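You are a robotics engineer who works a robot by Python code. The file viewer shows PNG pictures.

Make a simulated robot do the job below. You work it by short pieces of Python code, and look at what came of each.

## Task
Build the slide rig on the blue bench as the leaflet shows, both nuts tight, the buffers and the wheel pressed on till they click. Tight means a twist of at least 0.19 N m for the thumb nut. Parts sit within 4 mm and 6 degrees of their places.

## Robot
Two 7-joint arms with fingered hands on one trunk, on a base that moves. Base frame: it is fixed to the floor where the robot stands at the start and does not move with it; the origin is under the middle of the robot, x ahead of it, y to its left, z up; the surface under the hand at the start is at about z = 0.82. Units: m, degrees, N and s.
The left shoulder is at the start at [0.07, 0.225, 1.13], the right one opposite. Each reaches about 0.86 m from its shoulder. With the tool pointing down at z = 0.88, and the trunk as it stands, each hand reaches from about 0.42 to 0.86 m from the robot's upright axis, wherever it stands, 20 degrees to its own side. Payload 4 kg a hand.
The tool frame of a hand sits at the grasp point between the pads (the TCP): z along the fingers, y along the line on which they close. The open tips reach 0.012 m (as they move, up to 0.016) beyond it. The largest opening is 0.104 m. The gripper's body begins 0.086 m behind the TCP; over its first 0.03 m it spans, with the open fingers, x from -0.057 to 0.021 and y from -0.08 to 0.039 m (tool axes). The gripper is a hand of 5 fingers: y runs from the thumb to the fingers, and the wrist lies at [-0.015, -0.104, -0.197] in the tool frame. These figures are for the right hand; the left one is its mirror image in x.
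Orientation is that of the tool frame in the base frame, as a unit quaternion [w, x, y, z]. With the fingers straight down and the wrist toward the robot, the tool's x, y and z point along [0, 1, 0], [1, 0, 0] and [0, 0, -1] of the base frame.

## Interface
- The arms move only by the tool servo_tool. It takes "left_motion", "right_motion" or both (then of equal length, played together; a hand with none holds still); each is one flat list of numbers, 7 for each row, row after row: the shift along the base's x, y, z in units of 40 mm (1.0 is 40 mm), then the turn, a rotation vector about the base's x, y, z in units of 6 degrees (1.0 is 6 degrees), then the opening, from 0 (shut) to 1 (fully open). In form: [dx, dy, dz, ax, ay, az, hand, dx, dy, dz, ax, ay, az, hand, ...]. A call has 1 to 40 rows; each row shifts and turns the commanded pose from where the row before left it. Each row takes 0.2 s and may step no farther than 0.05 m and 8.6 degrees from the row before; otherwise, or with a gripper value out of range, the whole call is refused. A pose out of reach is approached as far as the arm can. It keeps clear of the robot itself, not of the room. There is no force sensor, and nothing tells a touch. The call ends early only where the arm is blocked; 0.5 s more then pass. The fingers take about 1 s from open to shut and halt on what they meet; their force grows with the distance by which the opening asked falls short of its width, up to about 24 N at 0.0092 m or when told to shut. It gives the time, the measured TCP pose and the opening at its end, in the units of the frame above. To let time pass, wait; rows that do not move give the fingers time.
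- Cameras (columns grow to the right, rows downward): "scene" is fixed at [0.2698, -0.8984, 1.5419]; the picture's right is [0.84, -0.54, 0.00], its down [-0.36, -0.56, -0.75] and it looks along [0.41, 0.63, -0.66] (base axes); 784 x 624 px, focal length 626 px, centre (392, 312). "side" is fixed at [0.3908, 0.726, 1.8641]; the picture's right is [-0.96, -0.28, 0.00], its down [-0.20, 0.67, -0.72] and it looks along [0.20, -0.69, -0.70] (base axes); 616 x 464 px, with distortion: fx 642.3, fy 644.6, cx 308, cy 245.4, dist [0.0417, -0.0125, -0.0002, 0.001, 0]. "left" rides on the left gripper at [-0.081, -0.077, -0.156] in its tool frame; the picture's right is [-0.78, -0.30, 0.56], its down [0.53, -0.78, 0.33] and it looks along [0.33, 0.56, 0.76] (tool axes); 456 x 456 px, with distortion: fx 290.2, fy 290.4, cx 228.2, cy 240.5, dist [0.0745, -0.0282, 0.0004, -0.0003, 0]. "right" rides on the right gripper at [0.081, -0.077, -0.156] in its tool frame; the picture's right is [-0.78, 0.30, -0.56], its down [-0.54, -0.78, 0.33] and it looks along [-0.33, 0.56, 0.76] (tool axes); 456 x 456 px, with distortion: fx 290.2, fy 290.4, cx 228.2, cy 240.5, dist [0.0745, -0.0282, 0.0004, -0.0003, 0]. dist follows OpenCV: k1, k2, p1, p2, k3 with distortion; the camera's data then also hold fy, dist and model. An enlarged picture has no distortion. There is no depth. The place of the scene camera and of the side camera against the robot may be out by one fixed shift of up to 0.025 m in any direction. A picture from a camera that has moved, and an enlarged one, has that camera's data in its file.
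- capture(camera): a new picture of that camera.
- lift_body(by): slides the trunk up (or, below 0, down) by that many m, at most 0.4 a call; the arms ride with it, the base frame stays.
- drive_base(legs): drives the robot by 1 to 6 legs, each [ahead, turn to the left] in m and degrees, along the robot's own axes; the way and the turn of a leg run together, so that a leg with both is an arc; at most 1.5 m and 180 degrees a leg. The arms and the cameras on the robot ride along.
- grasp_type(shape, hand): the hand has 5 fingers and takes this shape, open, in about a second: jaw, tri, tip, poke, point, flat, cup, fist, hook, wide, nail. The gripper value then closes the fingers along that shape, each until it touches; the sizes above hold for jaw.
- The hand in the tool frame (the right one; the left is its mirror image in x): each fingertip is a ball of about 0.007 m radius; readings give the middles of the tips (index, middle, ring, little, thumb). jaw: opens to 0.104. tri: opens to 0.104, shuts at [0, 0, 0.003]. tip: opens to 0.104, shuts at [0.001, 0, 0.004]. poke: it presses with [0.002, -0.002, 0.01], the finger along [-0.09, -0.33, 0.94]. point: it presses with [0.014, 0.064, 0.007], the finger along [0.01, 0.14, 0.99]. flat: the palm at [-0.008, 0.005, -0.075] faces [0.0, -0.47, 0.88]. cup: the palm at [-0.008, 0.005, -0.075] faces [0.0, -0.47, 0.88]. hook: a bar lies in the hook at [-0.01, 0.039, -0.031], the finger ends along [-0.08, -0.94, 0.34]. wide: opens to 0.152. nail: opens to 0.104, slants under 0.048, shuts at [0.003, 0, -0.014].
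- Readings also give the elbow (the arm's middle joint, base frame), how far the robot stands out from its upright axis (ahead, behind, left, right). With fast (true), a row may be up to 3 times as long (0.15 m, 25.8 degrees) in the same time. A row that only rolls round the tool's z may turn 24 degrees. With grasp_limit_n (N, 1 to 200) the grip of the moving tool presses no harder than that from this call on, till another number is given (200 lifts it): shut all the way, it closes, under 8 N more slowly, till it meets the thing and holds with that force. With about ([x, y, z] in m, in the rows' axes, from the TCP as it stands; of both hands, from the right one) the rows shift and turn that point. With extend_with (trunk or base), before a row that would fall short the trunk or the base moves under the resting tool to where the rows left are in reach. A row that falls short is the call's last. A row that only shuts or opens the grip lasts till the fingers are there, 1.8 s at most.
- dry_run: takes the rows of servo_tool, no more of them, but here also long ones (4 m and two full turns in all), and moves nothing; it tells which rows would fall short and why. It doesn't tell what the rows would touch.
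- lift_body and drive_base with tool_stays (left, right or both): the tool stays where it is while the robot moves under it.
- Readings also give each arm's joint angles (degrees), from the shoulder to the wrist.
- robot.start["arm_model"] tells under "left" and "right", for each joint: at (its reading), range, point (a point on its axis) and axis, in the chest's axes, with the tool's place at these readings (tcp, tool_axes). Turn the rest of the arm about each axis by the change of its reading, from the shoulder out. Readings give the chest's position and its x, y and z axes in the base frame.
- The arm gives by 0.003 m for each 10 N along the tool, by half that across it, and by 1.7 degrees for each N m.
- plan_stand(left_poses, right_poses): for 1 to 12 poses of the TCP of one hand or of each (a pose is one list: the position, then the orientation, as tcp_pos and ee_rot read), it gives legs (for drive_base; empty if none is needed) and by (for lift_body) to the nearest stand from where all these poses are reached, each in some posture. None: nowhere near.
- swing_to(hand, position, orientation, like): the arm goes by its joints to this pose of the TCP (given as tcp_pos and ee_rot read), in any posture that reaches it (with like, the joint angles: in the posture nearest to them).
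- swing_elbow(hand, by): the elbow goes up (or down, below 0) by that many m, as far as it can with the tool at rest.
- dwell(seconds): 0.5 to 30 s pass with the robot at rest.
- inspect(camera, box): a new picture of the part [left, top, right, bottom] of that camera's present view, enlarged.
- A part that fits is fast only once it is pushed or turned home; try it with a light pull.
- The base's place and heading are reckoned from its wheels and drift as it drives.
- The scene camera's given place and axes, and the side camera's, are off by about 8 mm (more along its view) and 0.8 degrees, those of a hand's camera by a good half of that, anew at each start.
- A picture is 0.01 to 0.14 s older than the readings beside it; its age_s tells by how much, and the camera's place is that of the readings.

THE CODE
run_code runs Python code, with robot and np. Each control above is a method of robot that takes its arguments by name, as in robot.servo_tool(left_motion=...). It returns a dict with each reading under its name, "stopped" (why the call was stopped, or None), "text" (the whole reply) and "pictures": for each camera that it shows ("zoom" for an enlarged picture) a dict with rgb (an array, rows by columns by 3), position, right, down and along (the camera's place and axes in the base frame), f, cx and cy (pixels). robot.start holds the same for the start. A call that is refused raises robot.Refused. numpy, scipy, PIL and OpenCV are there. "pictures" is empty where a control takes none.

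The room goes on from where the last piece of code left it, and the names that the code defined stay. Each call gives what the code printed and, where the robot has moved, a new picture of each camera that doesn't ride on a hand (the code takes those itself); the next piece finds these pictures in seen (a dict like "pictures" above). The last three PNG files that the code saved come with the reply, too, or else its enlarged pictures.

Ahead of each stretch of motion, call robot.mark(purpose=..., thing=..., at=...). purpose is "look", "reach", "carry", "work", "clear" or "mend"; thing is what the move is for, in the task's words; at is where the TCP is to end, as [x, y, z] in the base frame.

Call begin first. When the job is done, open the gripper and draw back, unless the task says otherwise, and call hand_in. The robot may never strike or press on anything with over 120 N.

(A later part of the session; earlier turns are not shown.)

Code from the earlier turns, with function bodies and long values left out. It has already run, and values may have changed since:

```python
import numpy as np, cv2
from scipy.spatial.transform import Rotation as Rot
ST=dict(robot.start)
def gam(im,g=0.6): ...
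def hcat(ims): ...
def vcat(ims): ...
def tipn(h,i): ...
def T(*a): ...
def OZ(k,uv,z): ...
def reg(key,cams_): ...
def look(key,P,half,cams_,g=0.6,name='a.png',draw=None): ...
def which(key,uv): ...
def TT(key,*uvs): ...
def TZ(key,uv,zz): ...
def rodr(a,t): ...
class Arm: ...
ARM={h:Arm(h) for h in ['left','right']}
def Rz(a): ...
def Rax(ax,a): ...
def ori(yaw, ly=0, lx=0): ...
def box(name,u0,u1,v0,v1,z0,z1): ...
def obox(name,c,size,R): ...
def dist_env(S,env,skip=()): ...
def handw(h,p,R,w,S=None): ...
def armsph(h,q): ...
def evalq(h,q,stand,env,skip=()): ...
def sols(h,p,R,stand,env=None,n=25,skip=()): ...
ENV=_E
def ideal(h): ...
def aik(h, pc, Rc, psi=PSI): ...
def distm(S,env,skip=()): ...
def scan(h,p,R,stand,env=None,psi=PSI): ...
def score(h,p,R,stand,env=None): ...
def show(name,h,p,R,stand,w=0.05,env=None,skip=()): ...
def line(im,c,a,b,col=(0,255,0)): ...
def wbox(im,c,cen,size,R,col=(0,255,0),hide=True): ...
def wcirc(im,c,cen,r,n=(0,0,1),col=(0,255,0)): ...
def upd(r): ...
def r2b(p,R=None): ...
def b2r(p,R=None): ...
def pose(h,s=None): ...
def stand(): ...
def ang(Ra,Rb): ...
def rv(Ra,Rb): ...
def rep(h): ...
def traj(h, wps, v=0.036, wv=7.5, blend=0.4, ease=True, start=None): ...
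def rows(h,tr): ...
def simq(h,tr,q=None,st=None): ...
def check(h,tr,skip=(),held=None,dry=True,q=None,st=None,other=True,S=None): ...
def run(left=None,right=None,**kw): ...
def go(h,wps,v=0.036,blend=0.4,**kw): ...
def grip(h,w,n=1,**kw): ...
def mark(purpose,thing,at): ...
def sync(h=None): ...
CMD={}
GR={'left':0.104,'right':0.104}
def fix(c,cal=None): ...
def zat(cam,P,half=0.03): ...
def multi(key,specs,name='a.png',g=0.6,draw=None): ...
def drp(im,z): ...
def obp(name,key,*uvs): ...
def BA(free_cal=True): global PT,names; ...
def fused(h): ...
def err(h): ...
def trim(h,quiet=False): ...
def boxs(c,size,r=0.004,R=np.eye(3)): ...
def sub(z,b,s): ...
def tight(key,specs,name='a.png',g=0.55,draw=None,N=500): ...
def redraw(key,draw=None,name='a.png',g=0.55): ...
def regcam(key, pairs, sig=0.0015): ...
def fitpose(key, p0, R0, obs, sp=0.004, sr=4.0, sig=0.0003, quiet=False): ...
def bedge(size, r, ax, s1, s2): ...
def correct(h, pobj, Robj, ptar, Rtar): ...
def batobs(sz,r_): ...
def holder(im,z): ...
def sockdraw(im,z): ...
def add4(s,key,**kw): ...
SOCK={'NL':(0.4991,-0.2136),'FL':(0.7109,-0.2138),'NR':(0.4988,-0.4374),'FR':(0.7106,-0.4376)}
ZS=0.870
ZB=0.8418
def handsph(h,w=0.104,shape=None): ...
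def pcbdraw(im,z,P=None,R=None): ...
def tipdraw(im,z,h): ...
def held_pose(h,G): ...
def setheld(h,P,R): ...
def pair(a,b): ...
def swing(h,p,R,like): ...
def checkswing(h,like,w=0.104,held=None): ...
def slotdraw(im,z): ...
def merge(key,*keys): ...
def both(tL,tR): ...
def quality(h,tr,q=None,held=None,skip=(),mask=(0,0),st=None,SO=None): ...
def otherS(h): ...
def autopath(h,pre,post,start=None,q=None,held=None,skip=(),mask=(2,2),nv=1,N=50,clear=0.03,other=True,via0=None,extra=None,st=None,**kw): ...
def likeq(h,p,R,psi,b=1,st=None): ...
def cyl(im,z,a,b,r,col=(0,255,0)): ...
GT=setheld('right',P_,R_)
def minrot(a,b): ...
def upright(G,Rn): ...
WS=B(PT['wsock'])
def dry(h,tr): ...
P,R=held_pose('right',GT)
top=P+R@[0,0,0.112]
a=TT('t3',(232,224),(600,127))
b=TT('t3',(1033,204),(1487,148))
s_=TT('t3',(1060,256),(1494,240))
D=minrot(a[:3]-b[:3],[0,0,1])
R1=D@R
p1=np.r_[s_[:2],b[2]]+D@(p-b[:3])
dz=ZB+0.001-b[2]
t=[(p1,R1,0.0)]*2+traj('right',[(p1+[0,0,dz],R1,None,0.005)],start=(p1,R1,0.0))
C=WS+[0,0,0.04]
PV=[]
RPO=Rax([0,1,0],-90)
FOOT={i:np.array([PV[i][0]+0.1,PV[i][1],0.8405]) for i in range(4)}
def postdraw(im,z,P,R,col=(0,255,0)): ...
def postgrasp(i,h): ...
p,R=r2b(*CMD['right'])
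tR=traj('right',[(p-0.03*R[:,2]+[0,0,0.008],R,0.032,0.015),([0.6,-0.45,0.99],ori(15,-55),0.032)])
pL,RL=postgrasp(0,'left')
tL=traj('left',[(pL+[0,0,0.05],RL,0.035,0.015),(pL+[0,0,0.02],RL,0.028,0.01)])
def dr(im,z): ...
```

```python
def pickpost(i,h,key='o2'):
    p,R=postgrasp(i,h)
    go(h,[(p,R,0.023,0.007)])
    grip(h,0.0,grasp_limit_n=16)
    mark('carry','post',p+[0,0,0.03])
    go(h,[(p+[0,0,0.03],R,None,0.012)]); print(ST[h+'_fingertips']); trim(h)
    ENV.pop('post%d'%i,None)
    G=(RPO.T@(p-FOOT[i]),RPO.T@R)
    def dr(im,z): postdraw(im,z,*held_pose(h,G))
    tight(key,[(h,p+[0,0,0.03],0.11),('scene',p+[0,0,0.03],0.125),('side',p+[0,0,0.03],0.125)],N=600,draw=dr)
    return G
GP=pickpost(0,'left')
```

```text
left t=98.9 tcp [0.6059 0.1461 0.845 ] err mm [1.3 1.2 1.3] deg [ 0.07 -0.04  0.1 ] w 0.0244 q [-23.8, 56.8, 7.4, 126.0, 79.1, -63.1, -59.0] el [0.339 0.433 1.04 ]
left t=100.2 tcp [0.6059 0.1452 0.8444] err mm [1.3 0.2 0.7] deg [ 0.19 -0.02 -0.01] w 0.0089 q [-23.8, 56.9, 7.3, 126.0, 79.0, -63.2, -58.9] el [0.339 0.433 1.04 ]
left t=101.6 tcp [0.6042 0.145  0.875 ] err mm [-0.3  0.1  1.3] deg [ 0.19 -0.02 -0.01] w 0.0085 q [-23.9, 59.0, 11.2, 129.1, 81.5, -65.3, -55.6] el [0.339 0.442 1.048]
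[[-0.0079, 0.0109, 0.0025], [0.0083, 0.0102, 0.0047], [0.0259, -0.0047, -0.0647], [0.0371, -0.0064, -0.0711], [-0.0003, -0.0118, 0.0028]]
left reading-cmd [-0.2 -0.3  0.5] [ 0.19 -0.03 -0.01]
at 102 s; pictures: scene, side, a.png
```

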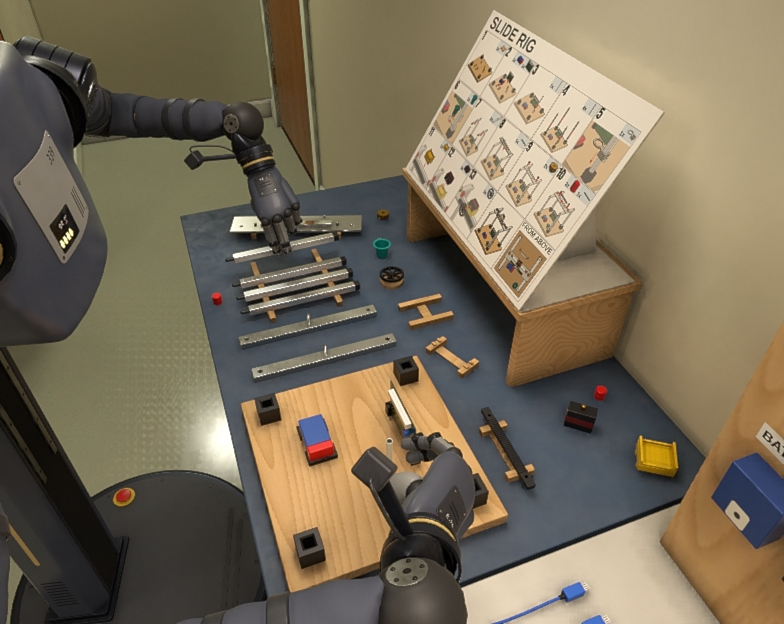

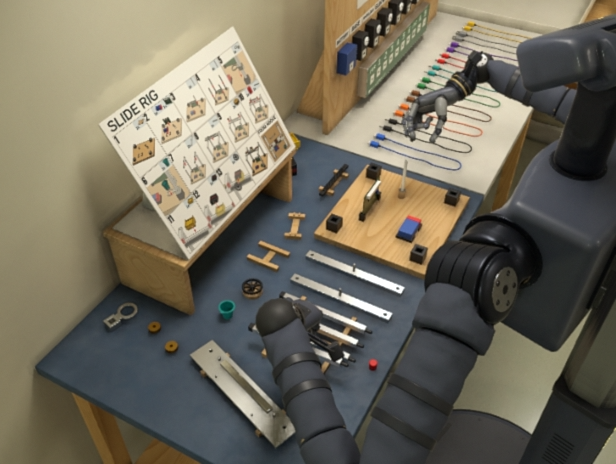

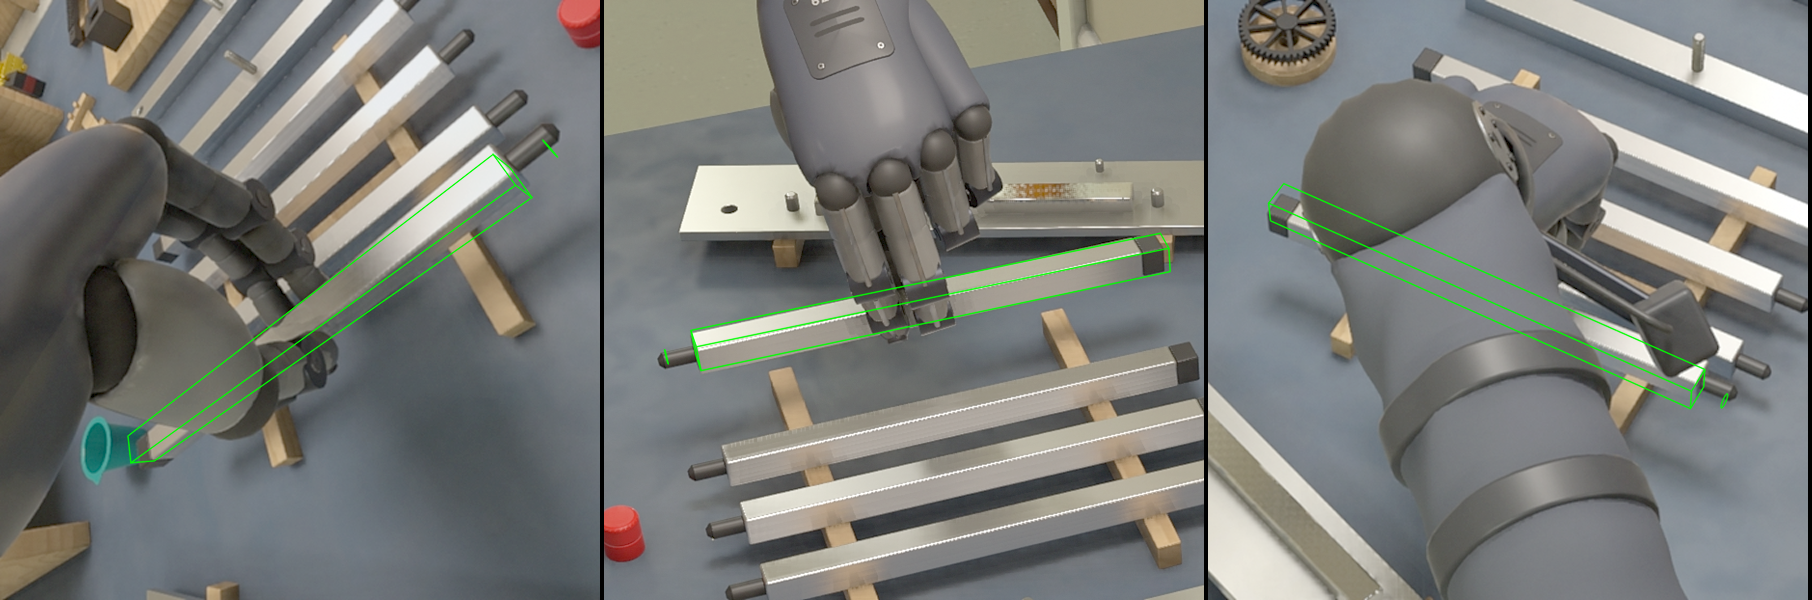

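```python
def heldpost(G): return np.array([list(G[1].T@(np.array([0,0,t])-G[0]))+[0.008] for t in np.linspace(0.008,0.208,16)])
def carrypost(h,G,k,gap=0.012,via0=None,N=60,nv=1):
    Rt=upright(G,ori(0,80 if h=='left' else -80)); pt=np.r_[SOCK[k],ZS]+Rt@G[1].T@G[0]
    p,R=r2b(*CMD[h])
    tr,q=autopath(h,[(p+[0,0,0.035],R)],[(pt+[0,0,0.045],Rt,None),(pt+[0,0,gap],Rt,None,0.014)],held=heldpost(G),mask=(3,4),N=N,via0=via0,nv=nv)
    check(h,tr,held=heldpost(G),dry=False); dry(h,tr); mark('carry','post',pt+[0,0,-0.028]); return tr
def lookpost(h,G,k,key='o3'):
    P,R=held_pose(h,G)
    tight(key,[('scene',np.r_[SOCK[k],ZS+0.012],0.028),('side',np.r_[SOCK[k],ZS+0.012],0.028),('scene',P+R@[0,0,0.2],0.028),('side',P+R@[0,0,0.2],0.028)],N=450,g=0.5)
tr=carrypost('left',GP,'FL')
```

```text
left auto {'m': 18, 'mend': 30, 'hand': 42, 'arm': 32, 'body': 64, 'other': 236, 'travel': 500, 'jump': 14, 'n': 23} qend [  8.   9. -24. 114.  29. -37.  70.]
left 23 rows; ik True hand (30, 0, 'post1', 8) arm (32, 18, 'bench') held (11, 22, 'sockFL') other (225, 21) lim (13, 1) body (64, 20) qend [  8.   9. -24. 114.  29. -37.  70.]
at 102 s; pictures: scene, side
```

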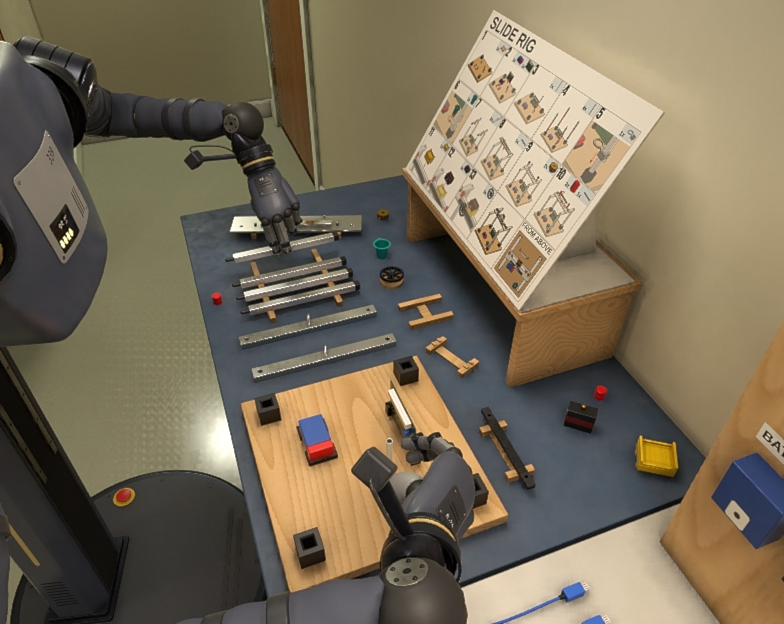

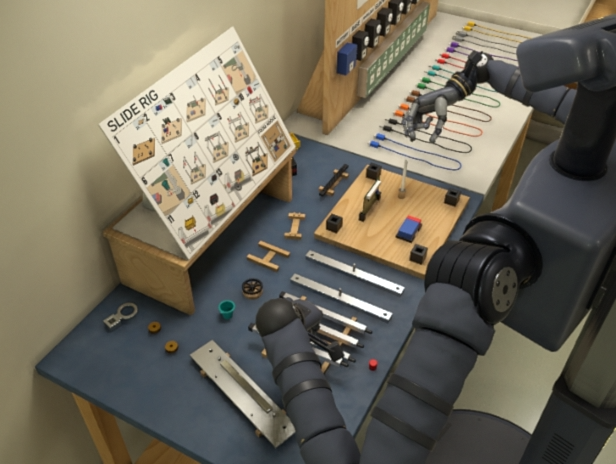

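```python
def elbowz(h,q,st=None):
    st=stand() if st is None else st; return st[3]+ARM[h].fk(q)[2][3][2]
def carrypost(h,G,k,gap=0.012,via0=None,N=90,nv=1,ez=0.97):
    Rt=upright(G,ori(0,80 if h=='left' else -80)); pt=np.r_[SOCK[k],ZS]+Rt@G[1].T@G[0]
    p,R=r2b(*CMD[h])
    tr,q=autopath(h,[(p+[0,0,0.035],R)],[(pt+[0,0,0.045],Rt,None),(pt+[0,0,gap],Rt,None,0.014)],held=heldpost(G),mask=(3,4),N=N,via0=via0,nv=nv,extra=lambda r:800*max(0,ez-elbowz(h,r['Q'][-1])))
    Q=check(h,tr,held=heldpost(G),dry=False); print('elbow z',elbowz(h,Q[-1]))
    check(h,traj(h,[(pt+[0,0,-0.028],Rt)],start=tr[-1]),q=Q[-1],dry=False)
    mark('carry','post',pt+[0,0,-0.028]); return tr
tr=carrypost('left',GP,'FL',via0=[([0.7,0.0,1.0],ori(-80,30))])
tr2=carrypost('left',GP,'FL',via0=[([0.68,-0.03,1.02],ori(-20,10,10))])
```

```text
left auto {'m': 8, 'mend': 13, 'hand': 46, 'arm': 135, 'body': 181, 'other': 235, 'travel': 687, 'jump': 16, 'n': 29} qend [ 59.  40. -91. 114. 151.  37.  -2.]
left 29 rows; ik True hand (30, 0, 'post1', 8) arm (135, 28, 'stud1') held (11, 28, 'sockFL') other (225, 27) lim (8, 25) body (181, 28) qend [ 59.  40. -91. 114. 151.  37.  -2.]
elbow z 1.073237647891553
left 4 rows; ik True hand (55, 3, 'sockFL', 34) arm (98, 3, 'post3') held None other (225, 0) lim (14, 0) body (175, 3) qend [ 53.  39. -90. 109. 142.  35.   3.]
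left auto {'m': 19, 'mend': 30, 'hand': 44, 'arm': 32, 'body': 64, 'other': 240, 'travel': 471, 'jump': 11, 'n': 22} qend [  8.   9. -24. 114.  29. -37.  70.]
left 22 rows; ik True hand (30, 0, 'post1', 8) arm (32, 17, 'bench') held (11, 21, 'sockFL') other (225, 20) lim (14, 1) body (64, 19) qend [  8.   9. -24. 114.  29. -37.  70.]
elbow z 0.8873388368835802
left 4 rows; ik True hand (55, 3, 'sockFL', 34) arm (35, 0, 'bench') held None other (225, 0) lim (30, 0) body (65, 0) qend [  7.  11. -26. 109.  31. -29.  67.]
at 102 s; pictures: none, as the robot has not moved
```

```python
dry('left',tr2); run(left=tr2); trim('left'); lookpost('left',GP,'FL')
```

```text
left t=106.4 tcp [ 0.7117 -0.2122  0.9945] err mm [ 0.8 -1.6 -0.5] deg [ 0.19 -0.25 -0.05] w 0.0090 q [11.0, 13.4, -28.7, 113.8, 24.8, -34.2, 78.3] el [0.414 0.199 0.894]
left reading-cmd [ 0.6 -1.3  0.2] [ 0.19 -0.25 -0.05]
at 106 s; pictures: scene, side, a.png
```

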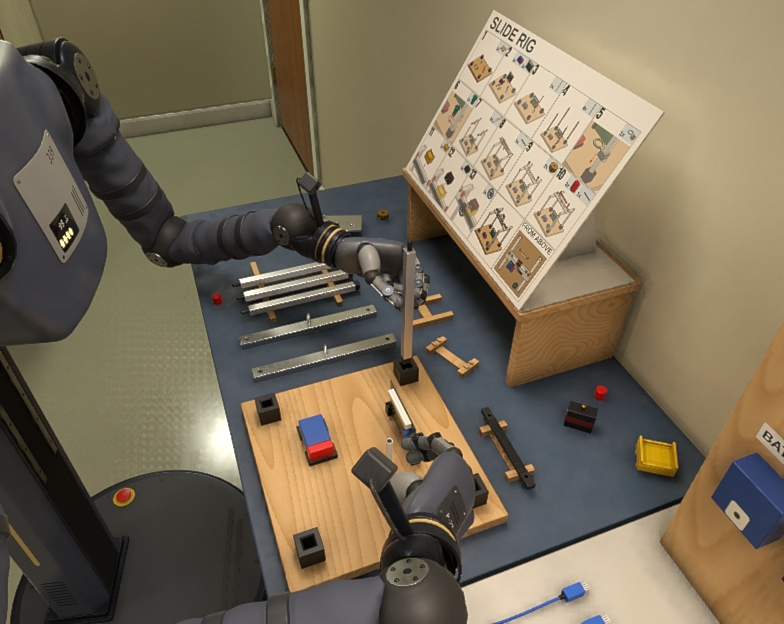

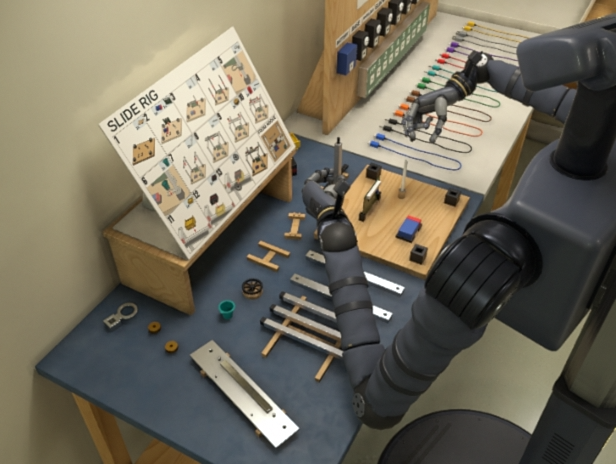

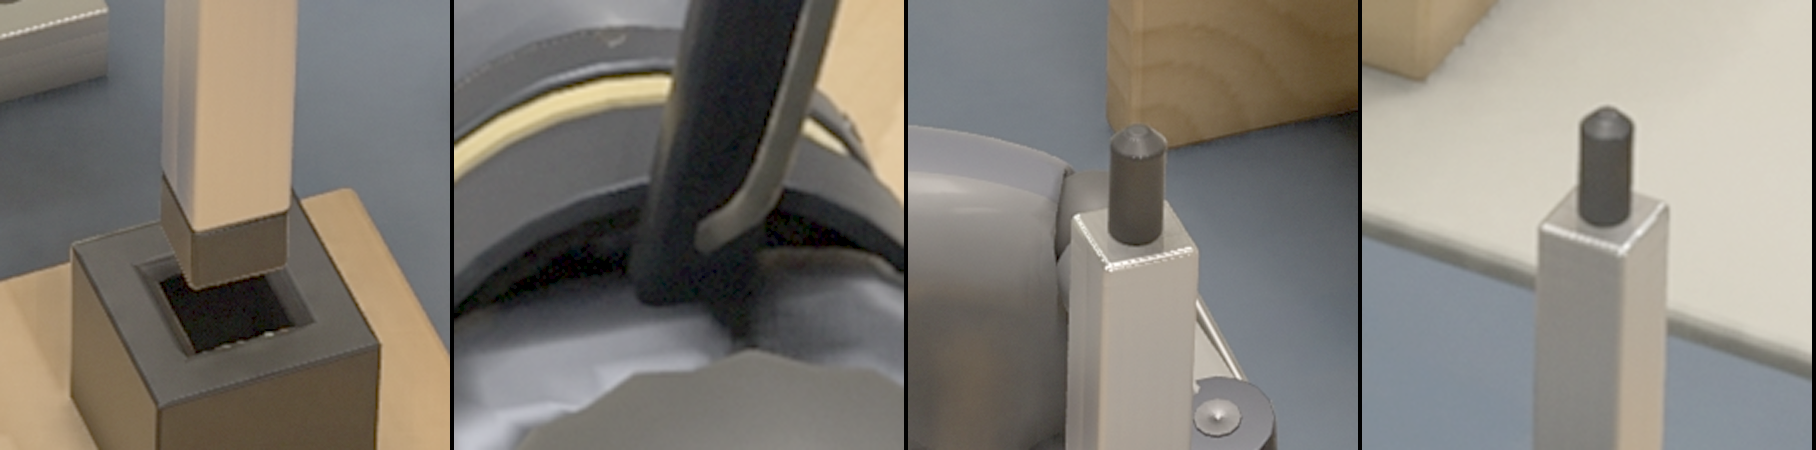

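```python
def fitpost(h,G,key,foot,top,tip,extra=()):
    # foot/top: dict corner->pixels; corners n/f (u) and l/r (v)
    cn=lambda k,z:[(-1 if k[0]=='n' else 1)*0.0058,(1 if k[1]=='l' else -1)*0.0058,z]
    obs=[('p',cn(k,0.0))+tuple(v) for k,v in foot.items()]+[('p',cn(k,0.1998))+tuple(v) for k,v in top.items()]+[('p',[0,0,0.2153])+tuple(tip)]+list(extra)
    P,R=held_pose(h,G); return fitpose(key,P,np.eye(3),obs,sp=0.005,sr=5,sig=0.0003)
def lowerpost(h,P,R,k):
    p1,R1=correct(h,P,R,np.r_[SOCK[k],P[2]],np.eye(3)); dz=ZB+0.0005-P[2]; g=GR[h]
    t=[(p1+[0,0,-0.002],R1,g)]+traj(h,[(p1+[0,0,dz+0.018],R1,None,0.005),(p1+[0,0,dz],R1,None,0.006)],start=(p1+[0,0,-0.002],R1,g)); dry(h,t)
    run(**{h:t}); err(h); print(ST[h+'_fingertips'])
    def dr(im,z): postdraw(im,z,np.r_[SOCK[k],ZB],np.eye(3))
    tight('o4',[('scene',np.r_[SOCK[k],ZS],0.03),('side',np.r_[SOCK[k],ZS],0.03),('scene',np.r_[SOCK[k],1.04],0.03),('side',np.r_[SOCK[k],1.04],0.03)],N=330,g=0.5,draw=dr)
P_,R_=fitpost('left',GP,'o3',dict(nr=[(196,289)],fr=[(287,266)]),dict(nr=[(1109,269)],fr=[(1198,250)],nl=[(1071,217),(1622,254)],fl=[(1539,231)]),[(1138,131),(1607,113)],[('p',[-0.0058,-0.0058,0.1998],(1670,207))])
```

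```text
fit p [ 0.7091 -0.2173  0.8827] d mm [-2.  -3.3  0.7] d deg [-0.27  0.26 -0.45] sd [0.3 0.3 0.1] [0.1 0.1 1. ] 
  res mm [ 0.1  0.1  0.1 -0.1 -0.1 -0.1  0.  -0.1 -0.1 -0.  -0.2 -0.3  0.2  0.1  0.3 -0.  -0.1  0.2  0.3  0.1  0.1 -0.1 -0.  -0.  -0.1 -0.  -0.  -0.1  0.3 -0.4]
at 106 s; pictures: none, as the robot has not moved
```

```python
lowerpost('left',P_,R_,'FL')
```

```text
left t=108.7 tcp [ 0.7126 -0.2083  0.9563] err mm [ 0.4 -0.5  1.7] deg [-0.13  0.14 -0.14] w 0.0089 q [8.6, 14.7, -29.9, 109.1, 26.0, -26.8, 76.0] el [0.403 0.207 0.893]
left reading-cmd (bench axes) [[0.3, -0.5, 1.7], [-0.8, -1.4, 1.1], [1.2, -0.3, -0.1]] mean [ 0.2 -0.7  0.9]
[[-0.0079, 0.0109, 0.0025], [0.0102, 0.0096, 0.0042], [0.0259, -0.0047, -0.0647], [0.0371, -0.0064, -0.0711], [0.0003, -0.0119, 0.0025]]
at 109 s; pictures: scene, side, a.png
```

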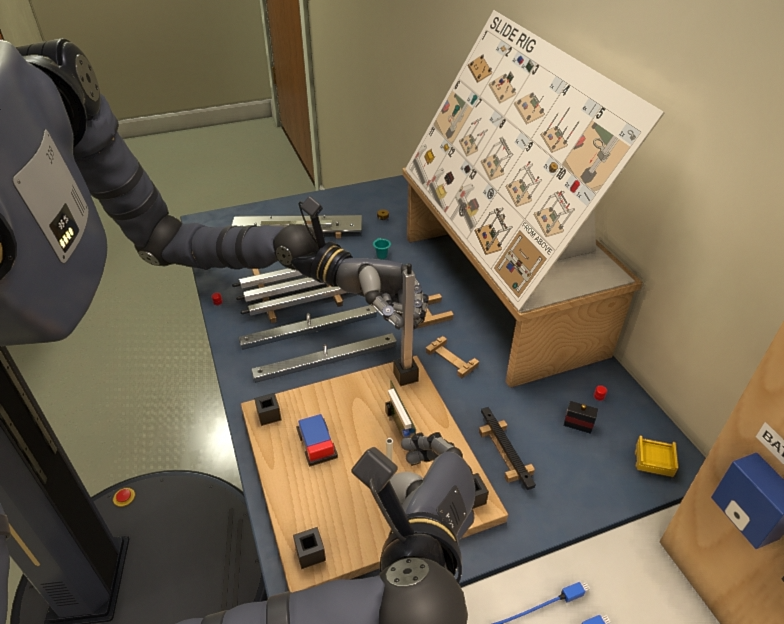

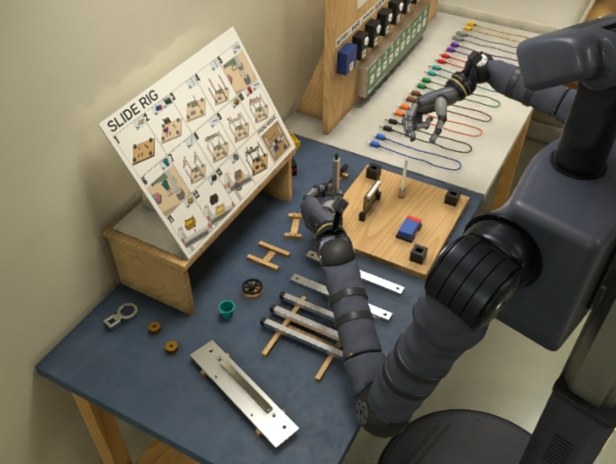

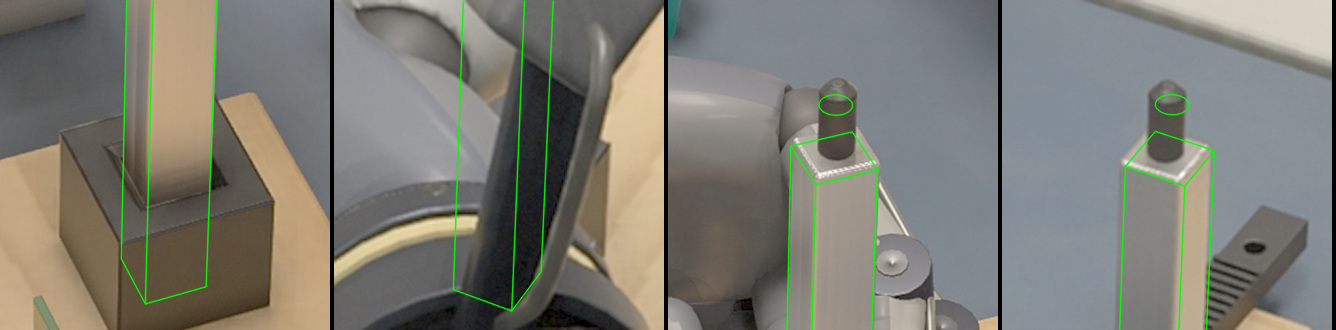

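```python
def dr(im,z): postdraw(im,z,np.r_[SOCK['FL'],ZB],np.eye(3))
print('before',TT('o4',(838,83),(1168,84)))
p,R=r2b(*CMD['left']); run(left=[(p+[0,0,-0.0015],R,0.0),(p+[0,0,-0.003],R,0.0)]); err('left')
tight('o4',[('scene',np.r_[SOCK['FL'],1.04],0.03),('side',np.r_[SOCK['FL'],1.04],0.03)],N=330,g=0.5,draw=dr)
```

```text
before [ 0.7115 -0.2134  1.0582  0.07  ]
left t=109.4 tcp [ 0.7119 -0.2082  0.9518] err mm [-0.3 -0.3  0.2] deg [-0.31  0.17 -0.07] w 0.0089 q [8.4, 14.7, -30.0, 108.9, 26.0, -26.1, 75.8] el [0.401 0.21  0.894]
left reading-cmd (bench axes) [[-0.3, -0.3, 0.2], [-1.6, 0.3, 1.6], [0.3, -0.3, 2.2]] mean [-0.5 -0.1  1.3]
at 109 s; pictures: scene, side, a.png
```

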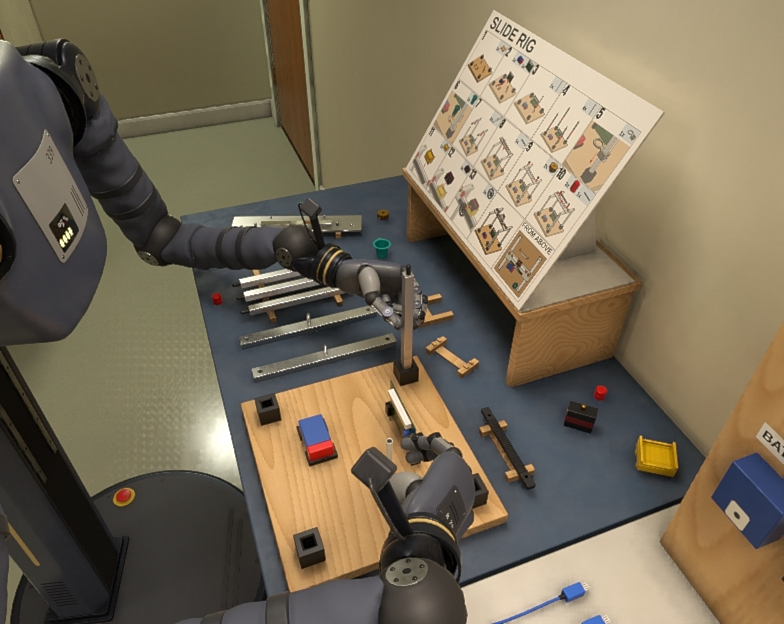

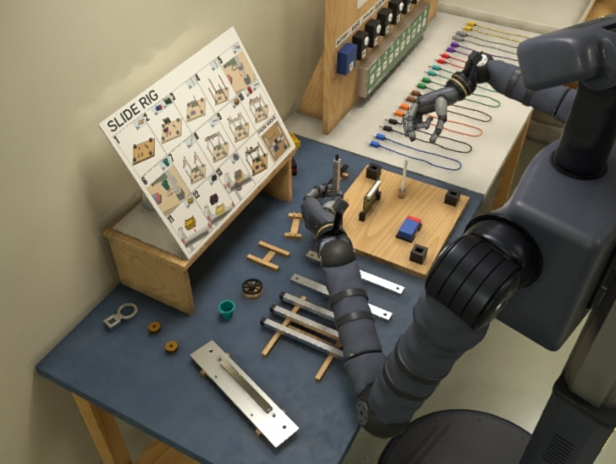

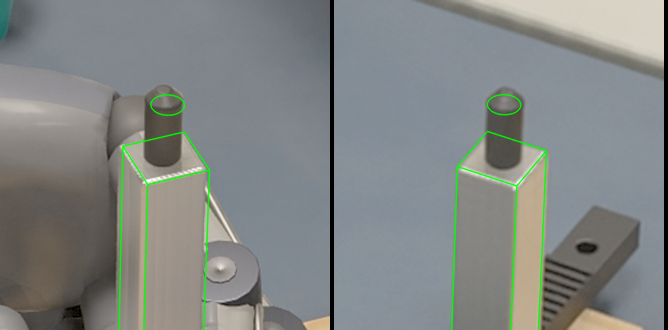

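```python
def addpost(k): box('P'+k,SOCK[k][0]-0.0065,SOCK[k][0]+0.0065,SOCK[k][1]-0.0065,SOCK[k][1]+0.0065,ZB,1.057)
p,R=r2b(*CMD['left'])
mark('clear','post',[0.74,0.25,1.0])
run(left=[(p+[0,0,0.002],R,0.0),(p+[0,0,0.002],R,0.032)]); addpost('FL')
tL,qL=autopath('left',[(p-0.035*R[:,2]+[0,0,0.008],R,0.034,0.015)],[([0.8,0.29,1.0],ori(-14),0.045)],mask=(5,0),N=60); check('left',tL,dry=False); dry('left',tL)
run(left=tL); trim('left')
pR,RR=postgrasp(3,'right')
tR,qR=autopath('right',[],[(pR+[0,0,0.07],RR,0.03),(pR+[0,0,0.02],RR,0.028,0.015)],mask=(1,4),N=70,via0=[([0.56,-0.25,1.03],ori(50,-15))]); check('right',tR,dry=False)
tight('o4',[('scene',np.r_[SOCK['FL'],1.04],0.03),('side',np.r_[SOCK['FL'],1.04],0.03),('side',np.r_[SOCK['FL'],0.87],0.03)],N=330,g=0.5,draw=dr)
```

```text
left t=111.1 tcp [ 0.7122 -0.2084  0.9519] err mm [-0.  -0.6 -1.7] deg [-0.07  0.07  0.03] w 0.0329 q [8.5, 14.6, -30.0, 109.0, 25.9, -26.5, 75.9] el [0.406 0.207 0.894]
left auto {'m': 22, 'mend': 38, 'hand': 32, 'arm': 38, 'body': 86, 'other': 343, 'travel': 262, 'jump': 8, 'n': 18} qend [ 20.  89. -22. 106.  77. -54.  20.]
left 18 rows; ik True hand (8, 0, 'PFL', 45) arm (38, 0, 'bench') held None other (229, 0) lim (22, 7) body (86, 0) qend [ 20.  89. -22. 106.  77. -54.  20.]
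left t=115.1 tcp [0.8005 0.2903 1.0005] err mm [0.5 0.3 0.5] deg [-0.17 -0.32 -0.26] w 0.0439 q [19.9, 88.7, -21.0, 105.5, 76.9, -53.6, 19.5] el [0.424 0.469 1.203]
left reading-cmd [0.3 0.6 0.7] [-0.17 -0.32 -0.26]
right auto {'m': 28, 'mend': 29, 'hand': 33, 'arm': 106, 'body': 84, 'other': 228, 'travel': 285, 'jump': 6, 'n': 20} qend [ 50.   6. -75.  98.  57. -66. -26.]
Traceback (most recent call last):
  File "code91", line 9, in <module>
    tR,qR=autopath('right',[],[(pR+[0,0,0.07],RR,0.03),(pR+[0,0,0.02],RR,0.028,0.015)],mask=(1,4),N=70,via0=[([0.56,-0.25,1.03],ori(50,-15))]); check('right',tR,dry=False)
                                                                                                                                                ~~~~~^^^^^^^^^^^^^^^^^^^^^^
  File "code12", line 5, in tcp
    return np.array(s[h+'_tcp_pos']),qR(s[h+'_ee_rot'])
                                     ~~^^^^^^^^^^^^^^^^
TypeError: 'numpy.ndarray' object is not callable
at 115 s; pictures: scene, side
```

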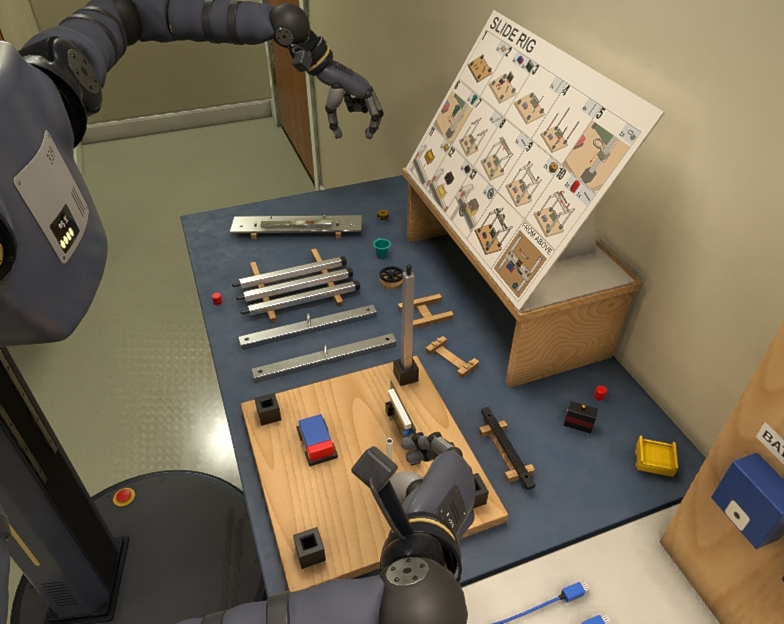

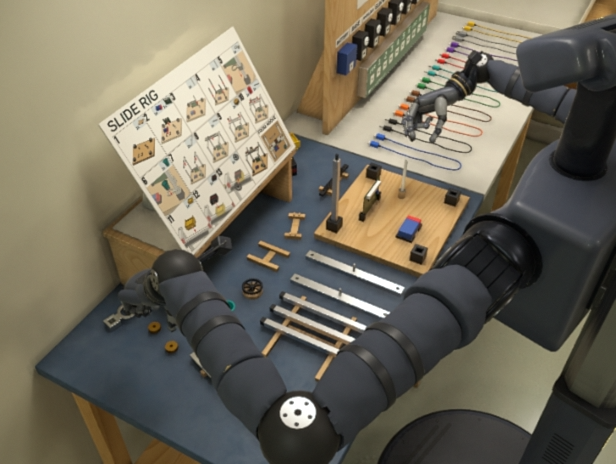

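```python
def qR(q): return Rot.from_quat([q[1],q[2],q[3],q[0]]).as_matrix()
def guard(h,tr,held=None,skip=(),mask=(2,3),hand=0.012,arm=0.025):
    r=quality(h,tr,None,held,skip,mask)
    if r is None or r['hand']<hand or r['arm']<arm: raise RuntimeError(('unsafe',None if r is None else {k:v for k,v in r.items() if k!='Q'}))
    dry(h,tr)
def fly(h,tr,**kw):
    guard(h,tr,**kw); run(**{h:tr}); trim(h)
tight('o4',[('scene',np.r_[SOCK['FL'],1.04],0.03),('side',np.r_[SOCK['FL'],1.04],0.03),('side',np.r_[SOCK['FL'],0.87],0.03)],'b.png',N=330,g=0.5,draw=dr)
mark('reach','post',pR); fly('right',tR)
def pickpost(i,h,key='o2'):
    p,R=postgrasp(i,h)
    go(h,[(p,R,0.023,0.007)])
    grip(h,0.0,grasp_limit_n=16)
    mark('carry','post',p+[0,0,0.03])
    go(h,[(p+[0,0,0.03],R,None,0.012)]); print(ST[h+'_fingertips']); trim(h)
    ENV.pop('post%d'%i,None)
    G=(RPO.T@(p-FOOT[i]),RPO.T@R)
    def dr(im,z): postdraw(im,z,*held_pose(h,G))
    tight(key,[(h,p+[0,0,0.03],0.11),('scene',p+[0,0,0.03],0.125),('side',p+[0,0,0.03],0.125)],N=450,draw=dr)
    return G
GP=pickpost(3,'right')
tr=carrypost('right',GP,'FR',via0=[([0.56,-0.22,1.05],ori(60,-20))],ez=0.93)
```

```text
right t=119.3 tcp [0.6057 0.0259 0.8636] err mm [ 0.7  0.9 -0.1] deg [-0.15  0.05 -0.15] w 0.0281 q [49.9, 5.2, -74.6, 98.0, 56.6, -66.0, -25.3] el [ 0.462 -0.356  0.997]
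right reading-cmd [0.3 1.  0.1] [-0.15  0.05 -0.15]
right t=120.7 tcp [0.6049 0.0257 0.8453] err mm [-0.1  0.6  1.6] deg [-0.04  0.07 -0.14] w 0.0238 q [48.4, 5.5, -75.6, 96.5, 55.7, -63.9, -26.8] el [ 0.456 -0.356  0.992]
right t=122.2 tcp [0.6051 0.0243 0.8432] err mm [ 0.1 -0.8 -0.5] deg [-0.05  0.18 -0.14] w 0.0089 q [48.4, 5.5, -75.6, 96.4, 55.7, -63.9, -26.8] el [ 0.456 -0.356  0.992]
right t=123.4 tcp [0.6048 0.0259 0.8742] err mm [-0.2  0.9  0.5] deg [-0.15  0.05 -0.15] w 0.0086 q [50.7, 5.1, -74.0, 99.0, 57.0, -67.1, -24.5] el [ 0.464 -0.358  1.002]
[[0.0085, 0.0102, 0.0041], [-0.0082, 0.011, 0.0025], [-0.0244, -0.0047, -0.065], [-0.0368, -0.0068, -0.0713], [-0.0007, -0.0125, 0.0021]]
right reading-cmd [-0.2  0.2  0.7] [-0.15  0.05 -0.15]
right auto {'m': 31, 'mend': 37, 'hand': 34, 'arm': 108, 'body': 85, 'other': 246, 'travel': 316, 'jump': 7, 'n': 23} qend [ 35.  42. -21.  64. 127. -70.  -1.]
right 23 rows; ik True hand (30, 0, 'post2', 8) arm (108, 3, 'PFL') held (11, 22, 'sockFR') other (224, 1) lim (28, 0) body (85, 0) qend [ 35.  42. -21.  64. 127. -70.  -1.]
elbow z 1.0165992172161724
right 4 rows; ik True hand (54, 3, 'sockFR', 34) arm (118, 3, 'bench') held None other (529, 2) lim (37, 0) body (176, 3) qend [ 34.  40. -21.  58. 127. -72.  -7.]
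at 123 s; pictures: scene, side, b.png, a.png
```

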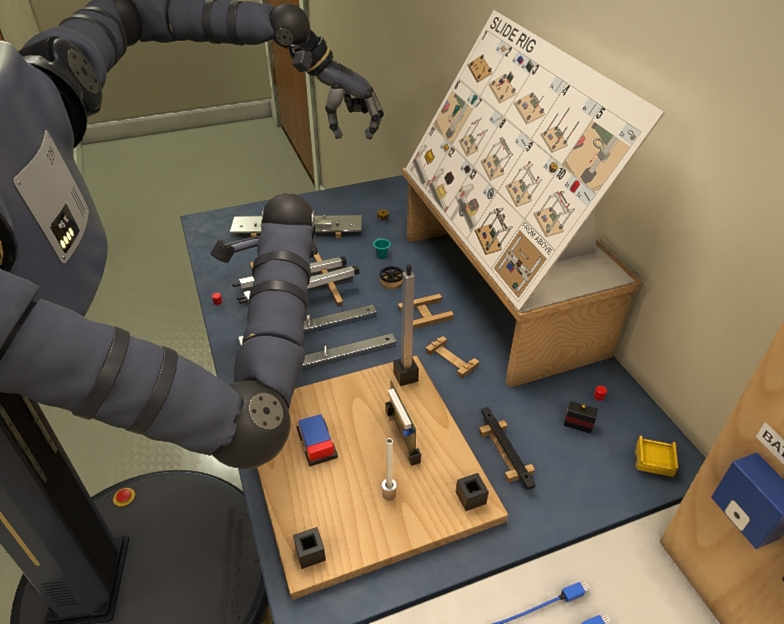

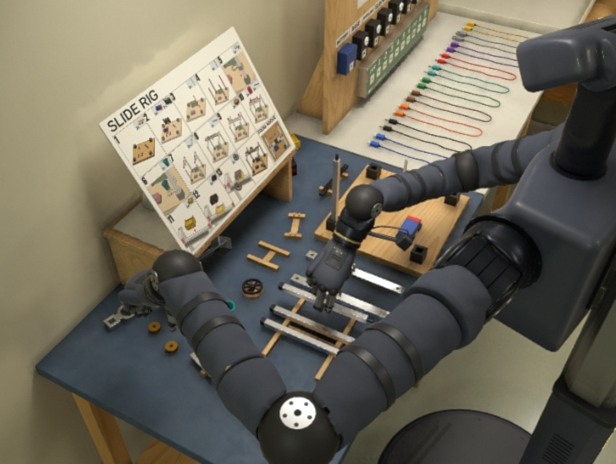

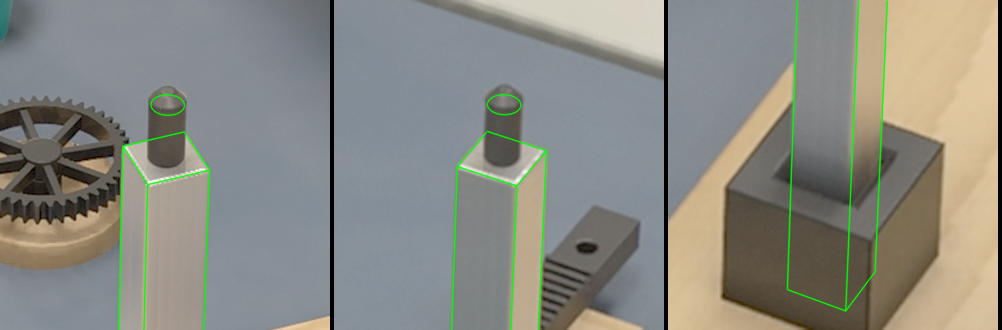

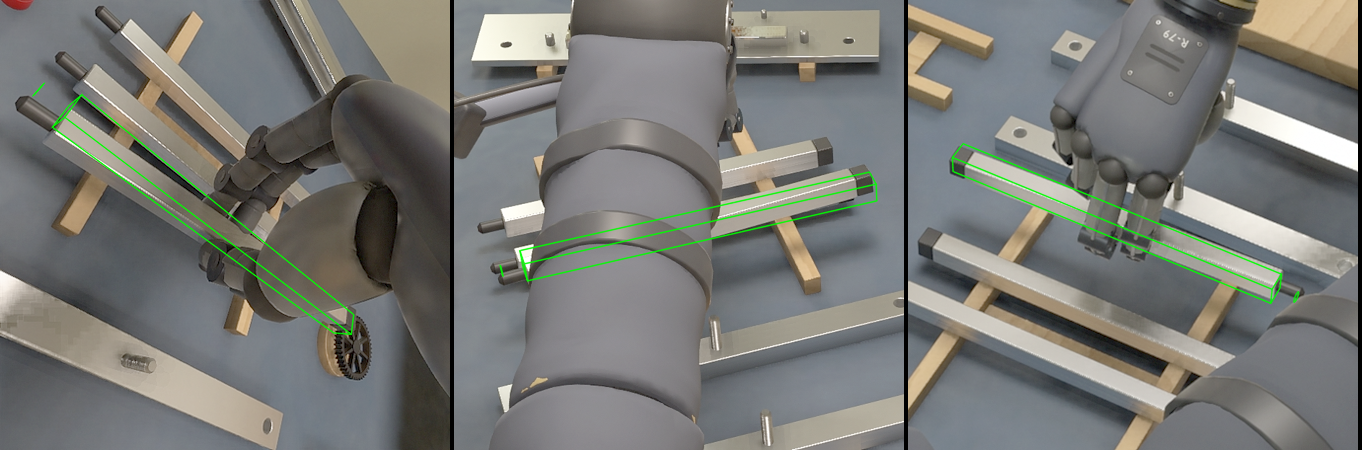

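```python
fly('right',tr,held=heldpost(GP),mask=(3,4)); lookpost('right',GP,'FR')
```

```text
right t=128.3 tcp [ 0.7105 -0.4417  0.9955] err mm [-0.1 -0.9  0.5] deg [ 0.03 -0.11  0.16] w 0.0086 q [34.6, 42.5, -20.6, 64.6, 126.8, -70.3, -0.6] el [ 0.316 -0.533  1.014]
right reading-cmd [-0.3  0.   1.8] [ 0.03 -0.11  0.16]
at 128 s; pictures: scene, side, a.png
```

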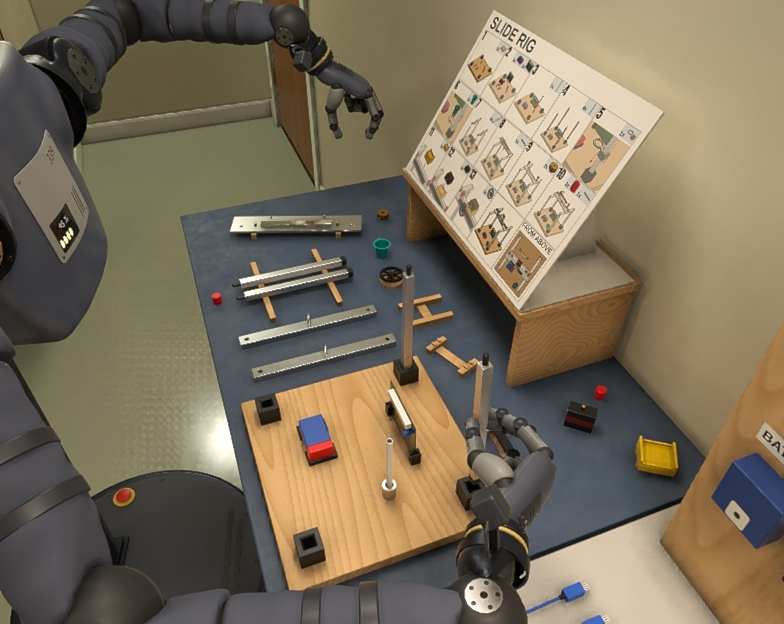

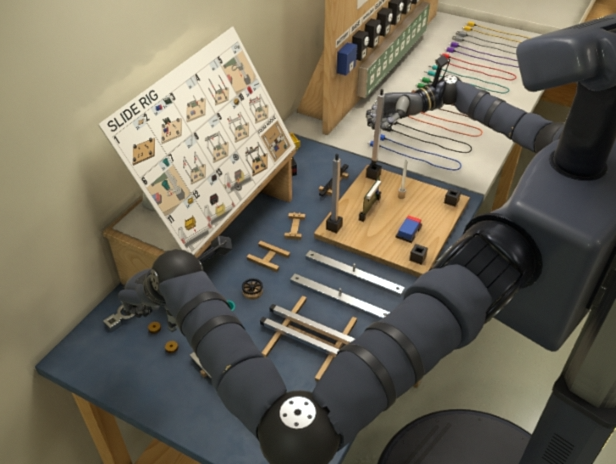

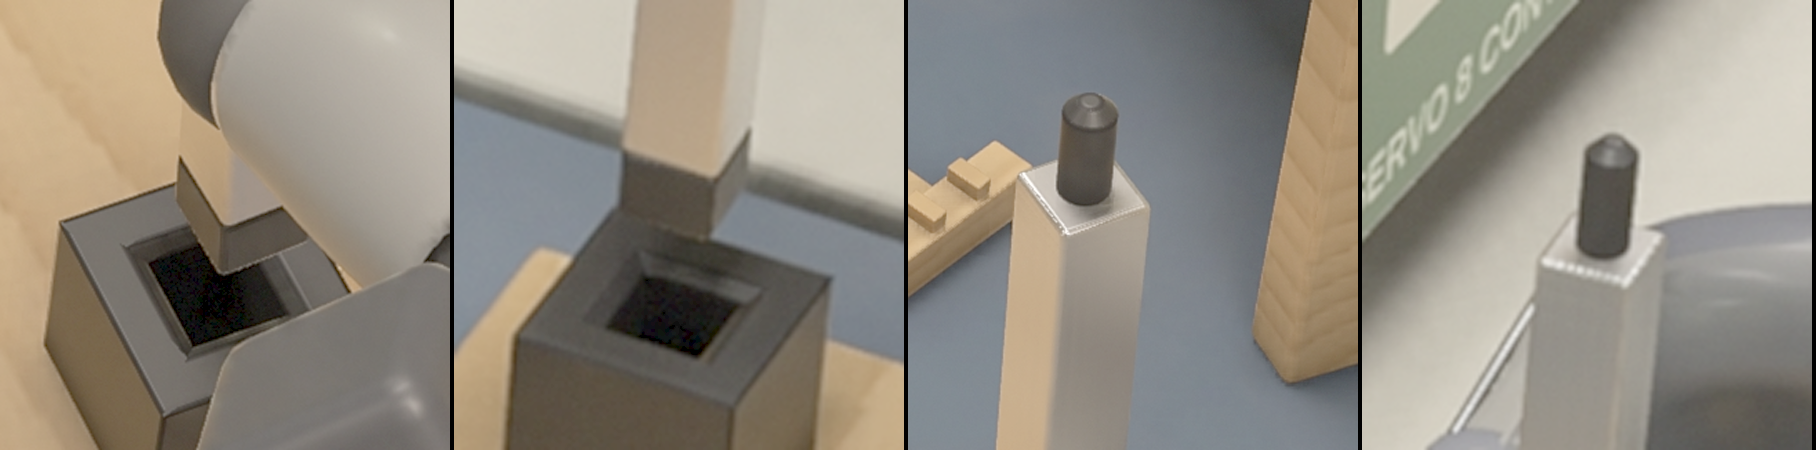

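```python
P_,R_=fitpost('right',GP,'o3',dict(nr=[(221,275),(744,192)],nl=[(177,202),(709,240)],fl=[(618,211)]),dict(nr=[(1068,233),(1666,232)],fr=[(1149,207)],nl=[(1018,174),(1627,282)],fl=[(1537,259)]),[(1090,101),(1613,140)])
def lowerpost(h,P,R,k):
    p1,R1=correct(h,P,R,np.r_[SOCK[k],P[2]],np.eye(3)); dz=ZB-0.001-P[2]; g=GR[h]
    t=[(p1+[0,0,-0.002],R1,g)]+traj(h,[(p1+[0,0,dz+0.018],R1,None,0.005),(p1+[0,0,dz],R1,None,0.006)],start=(p1+[0,0,-0.002],R1,g)); dry(h,t)
    run(**{h:t}); err(h); print(ST[h+'_fingertips'])
    def dr(im,z): postdraw(im,z,np.r_[SOCK[k],ZB],np.eye(3))
    tight('o4',[('scene',np.r_[SOCK[k],ZS],0.03),('side',np.r_[SOCK[k],ZS],0.03),('scene',np.r_[SOCK[k],1.04],0.03),('side',np.r_[SOCK[k],1.04],0.03)],N=300,g=0.5,draw=dr)
lowerpost('right',P_,R_,'FR')
```

```text
fit p [ 0.7115 -0.4394  0.8847] d mm [ 0.9 -1.8  2.3] d deg [-2.29 -1.42  1.25] sd [0.1 0.2 0.1] [0.1 0.1 0.8] 
  res mm [ 0.1  0.   0.   0.4  0.2 -0.   0.1  0.   0.  -0.4  0.  -0.2 -0.3 -0.3  0.2 -0.  -0.3 -0.2 -0.3 -0.  -0.2 -0.1 -0.  -0.1  0.   0.3  0.2 -0.1 -0.1  0.1  0.3 -0.1  0.3 -0.1  0.2  0.1  0.3  0.1  0. ]
right t=130.9 tcp [ 0.7118 -0.4437  0.9536] err mm [-0.5 -0.3  2.3] deg [-0.05 -0.28 -0.05] w 0.0086 q [32.9, 39.1, -19.8, 58.0, 127.0, -71.4, -5.3] el [ 0.317 -0.517  1.001]
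right reading-cmd (bench axes) [[-0.5, -0.3, 2.3], [-0.6, 0.7, 2.3], [-0.9, 0.9, 3.0]] mean [-0.7  0.4  2.5]
[[0.0085, 0.0102, 0.0041], [-0.0082, 0.011, 0.0025], [-0.0253, -0.0041, -0.0646], [-0.0368, -0.0068, -0.0713], [0.0008, -0.0121, 0.0029]]
at 131 s; pictures: scene, side, a.png
```

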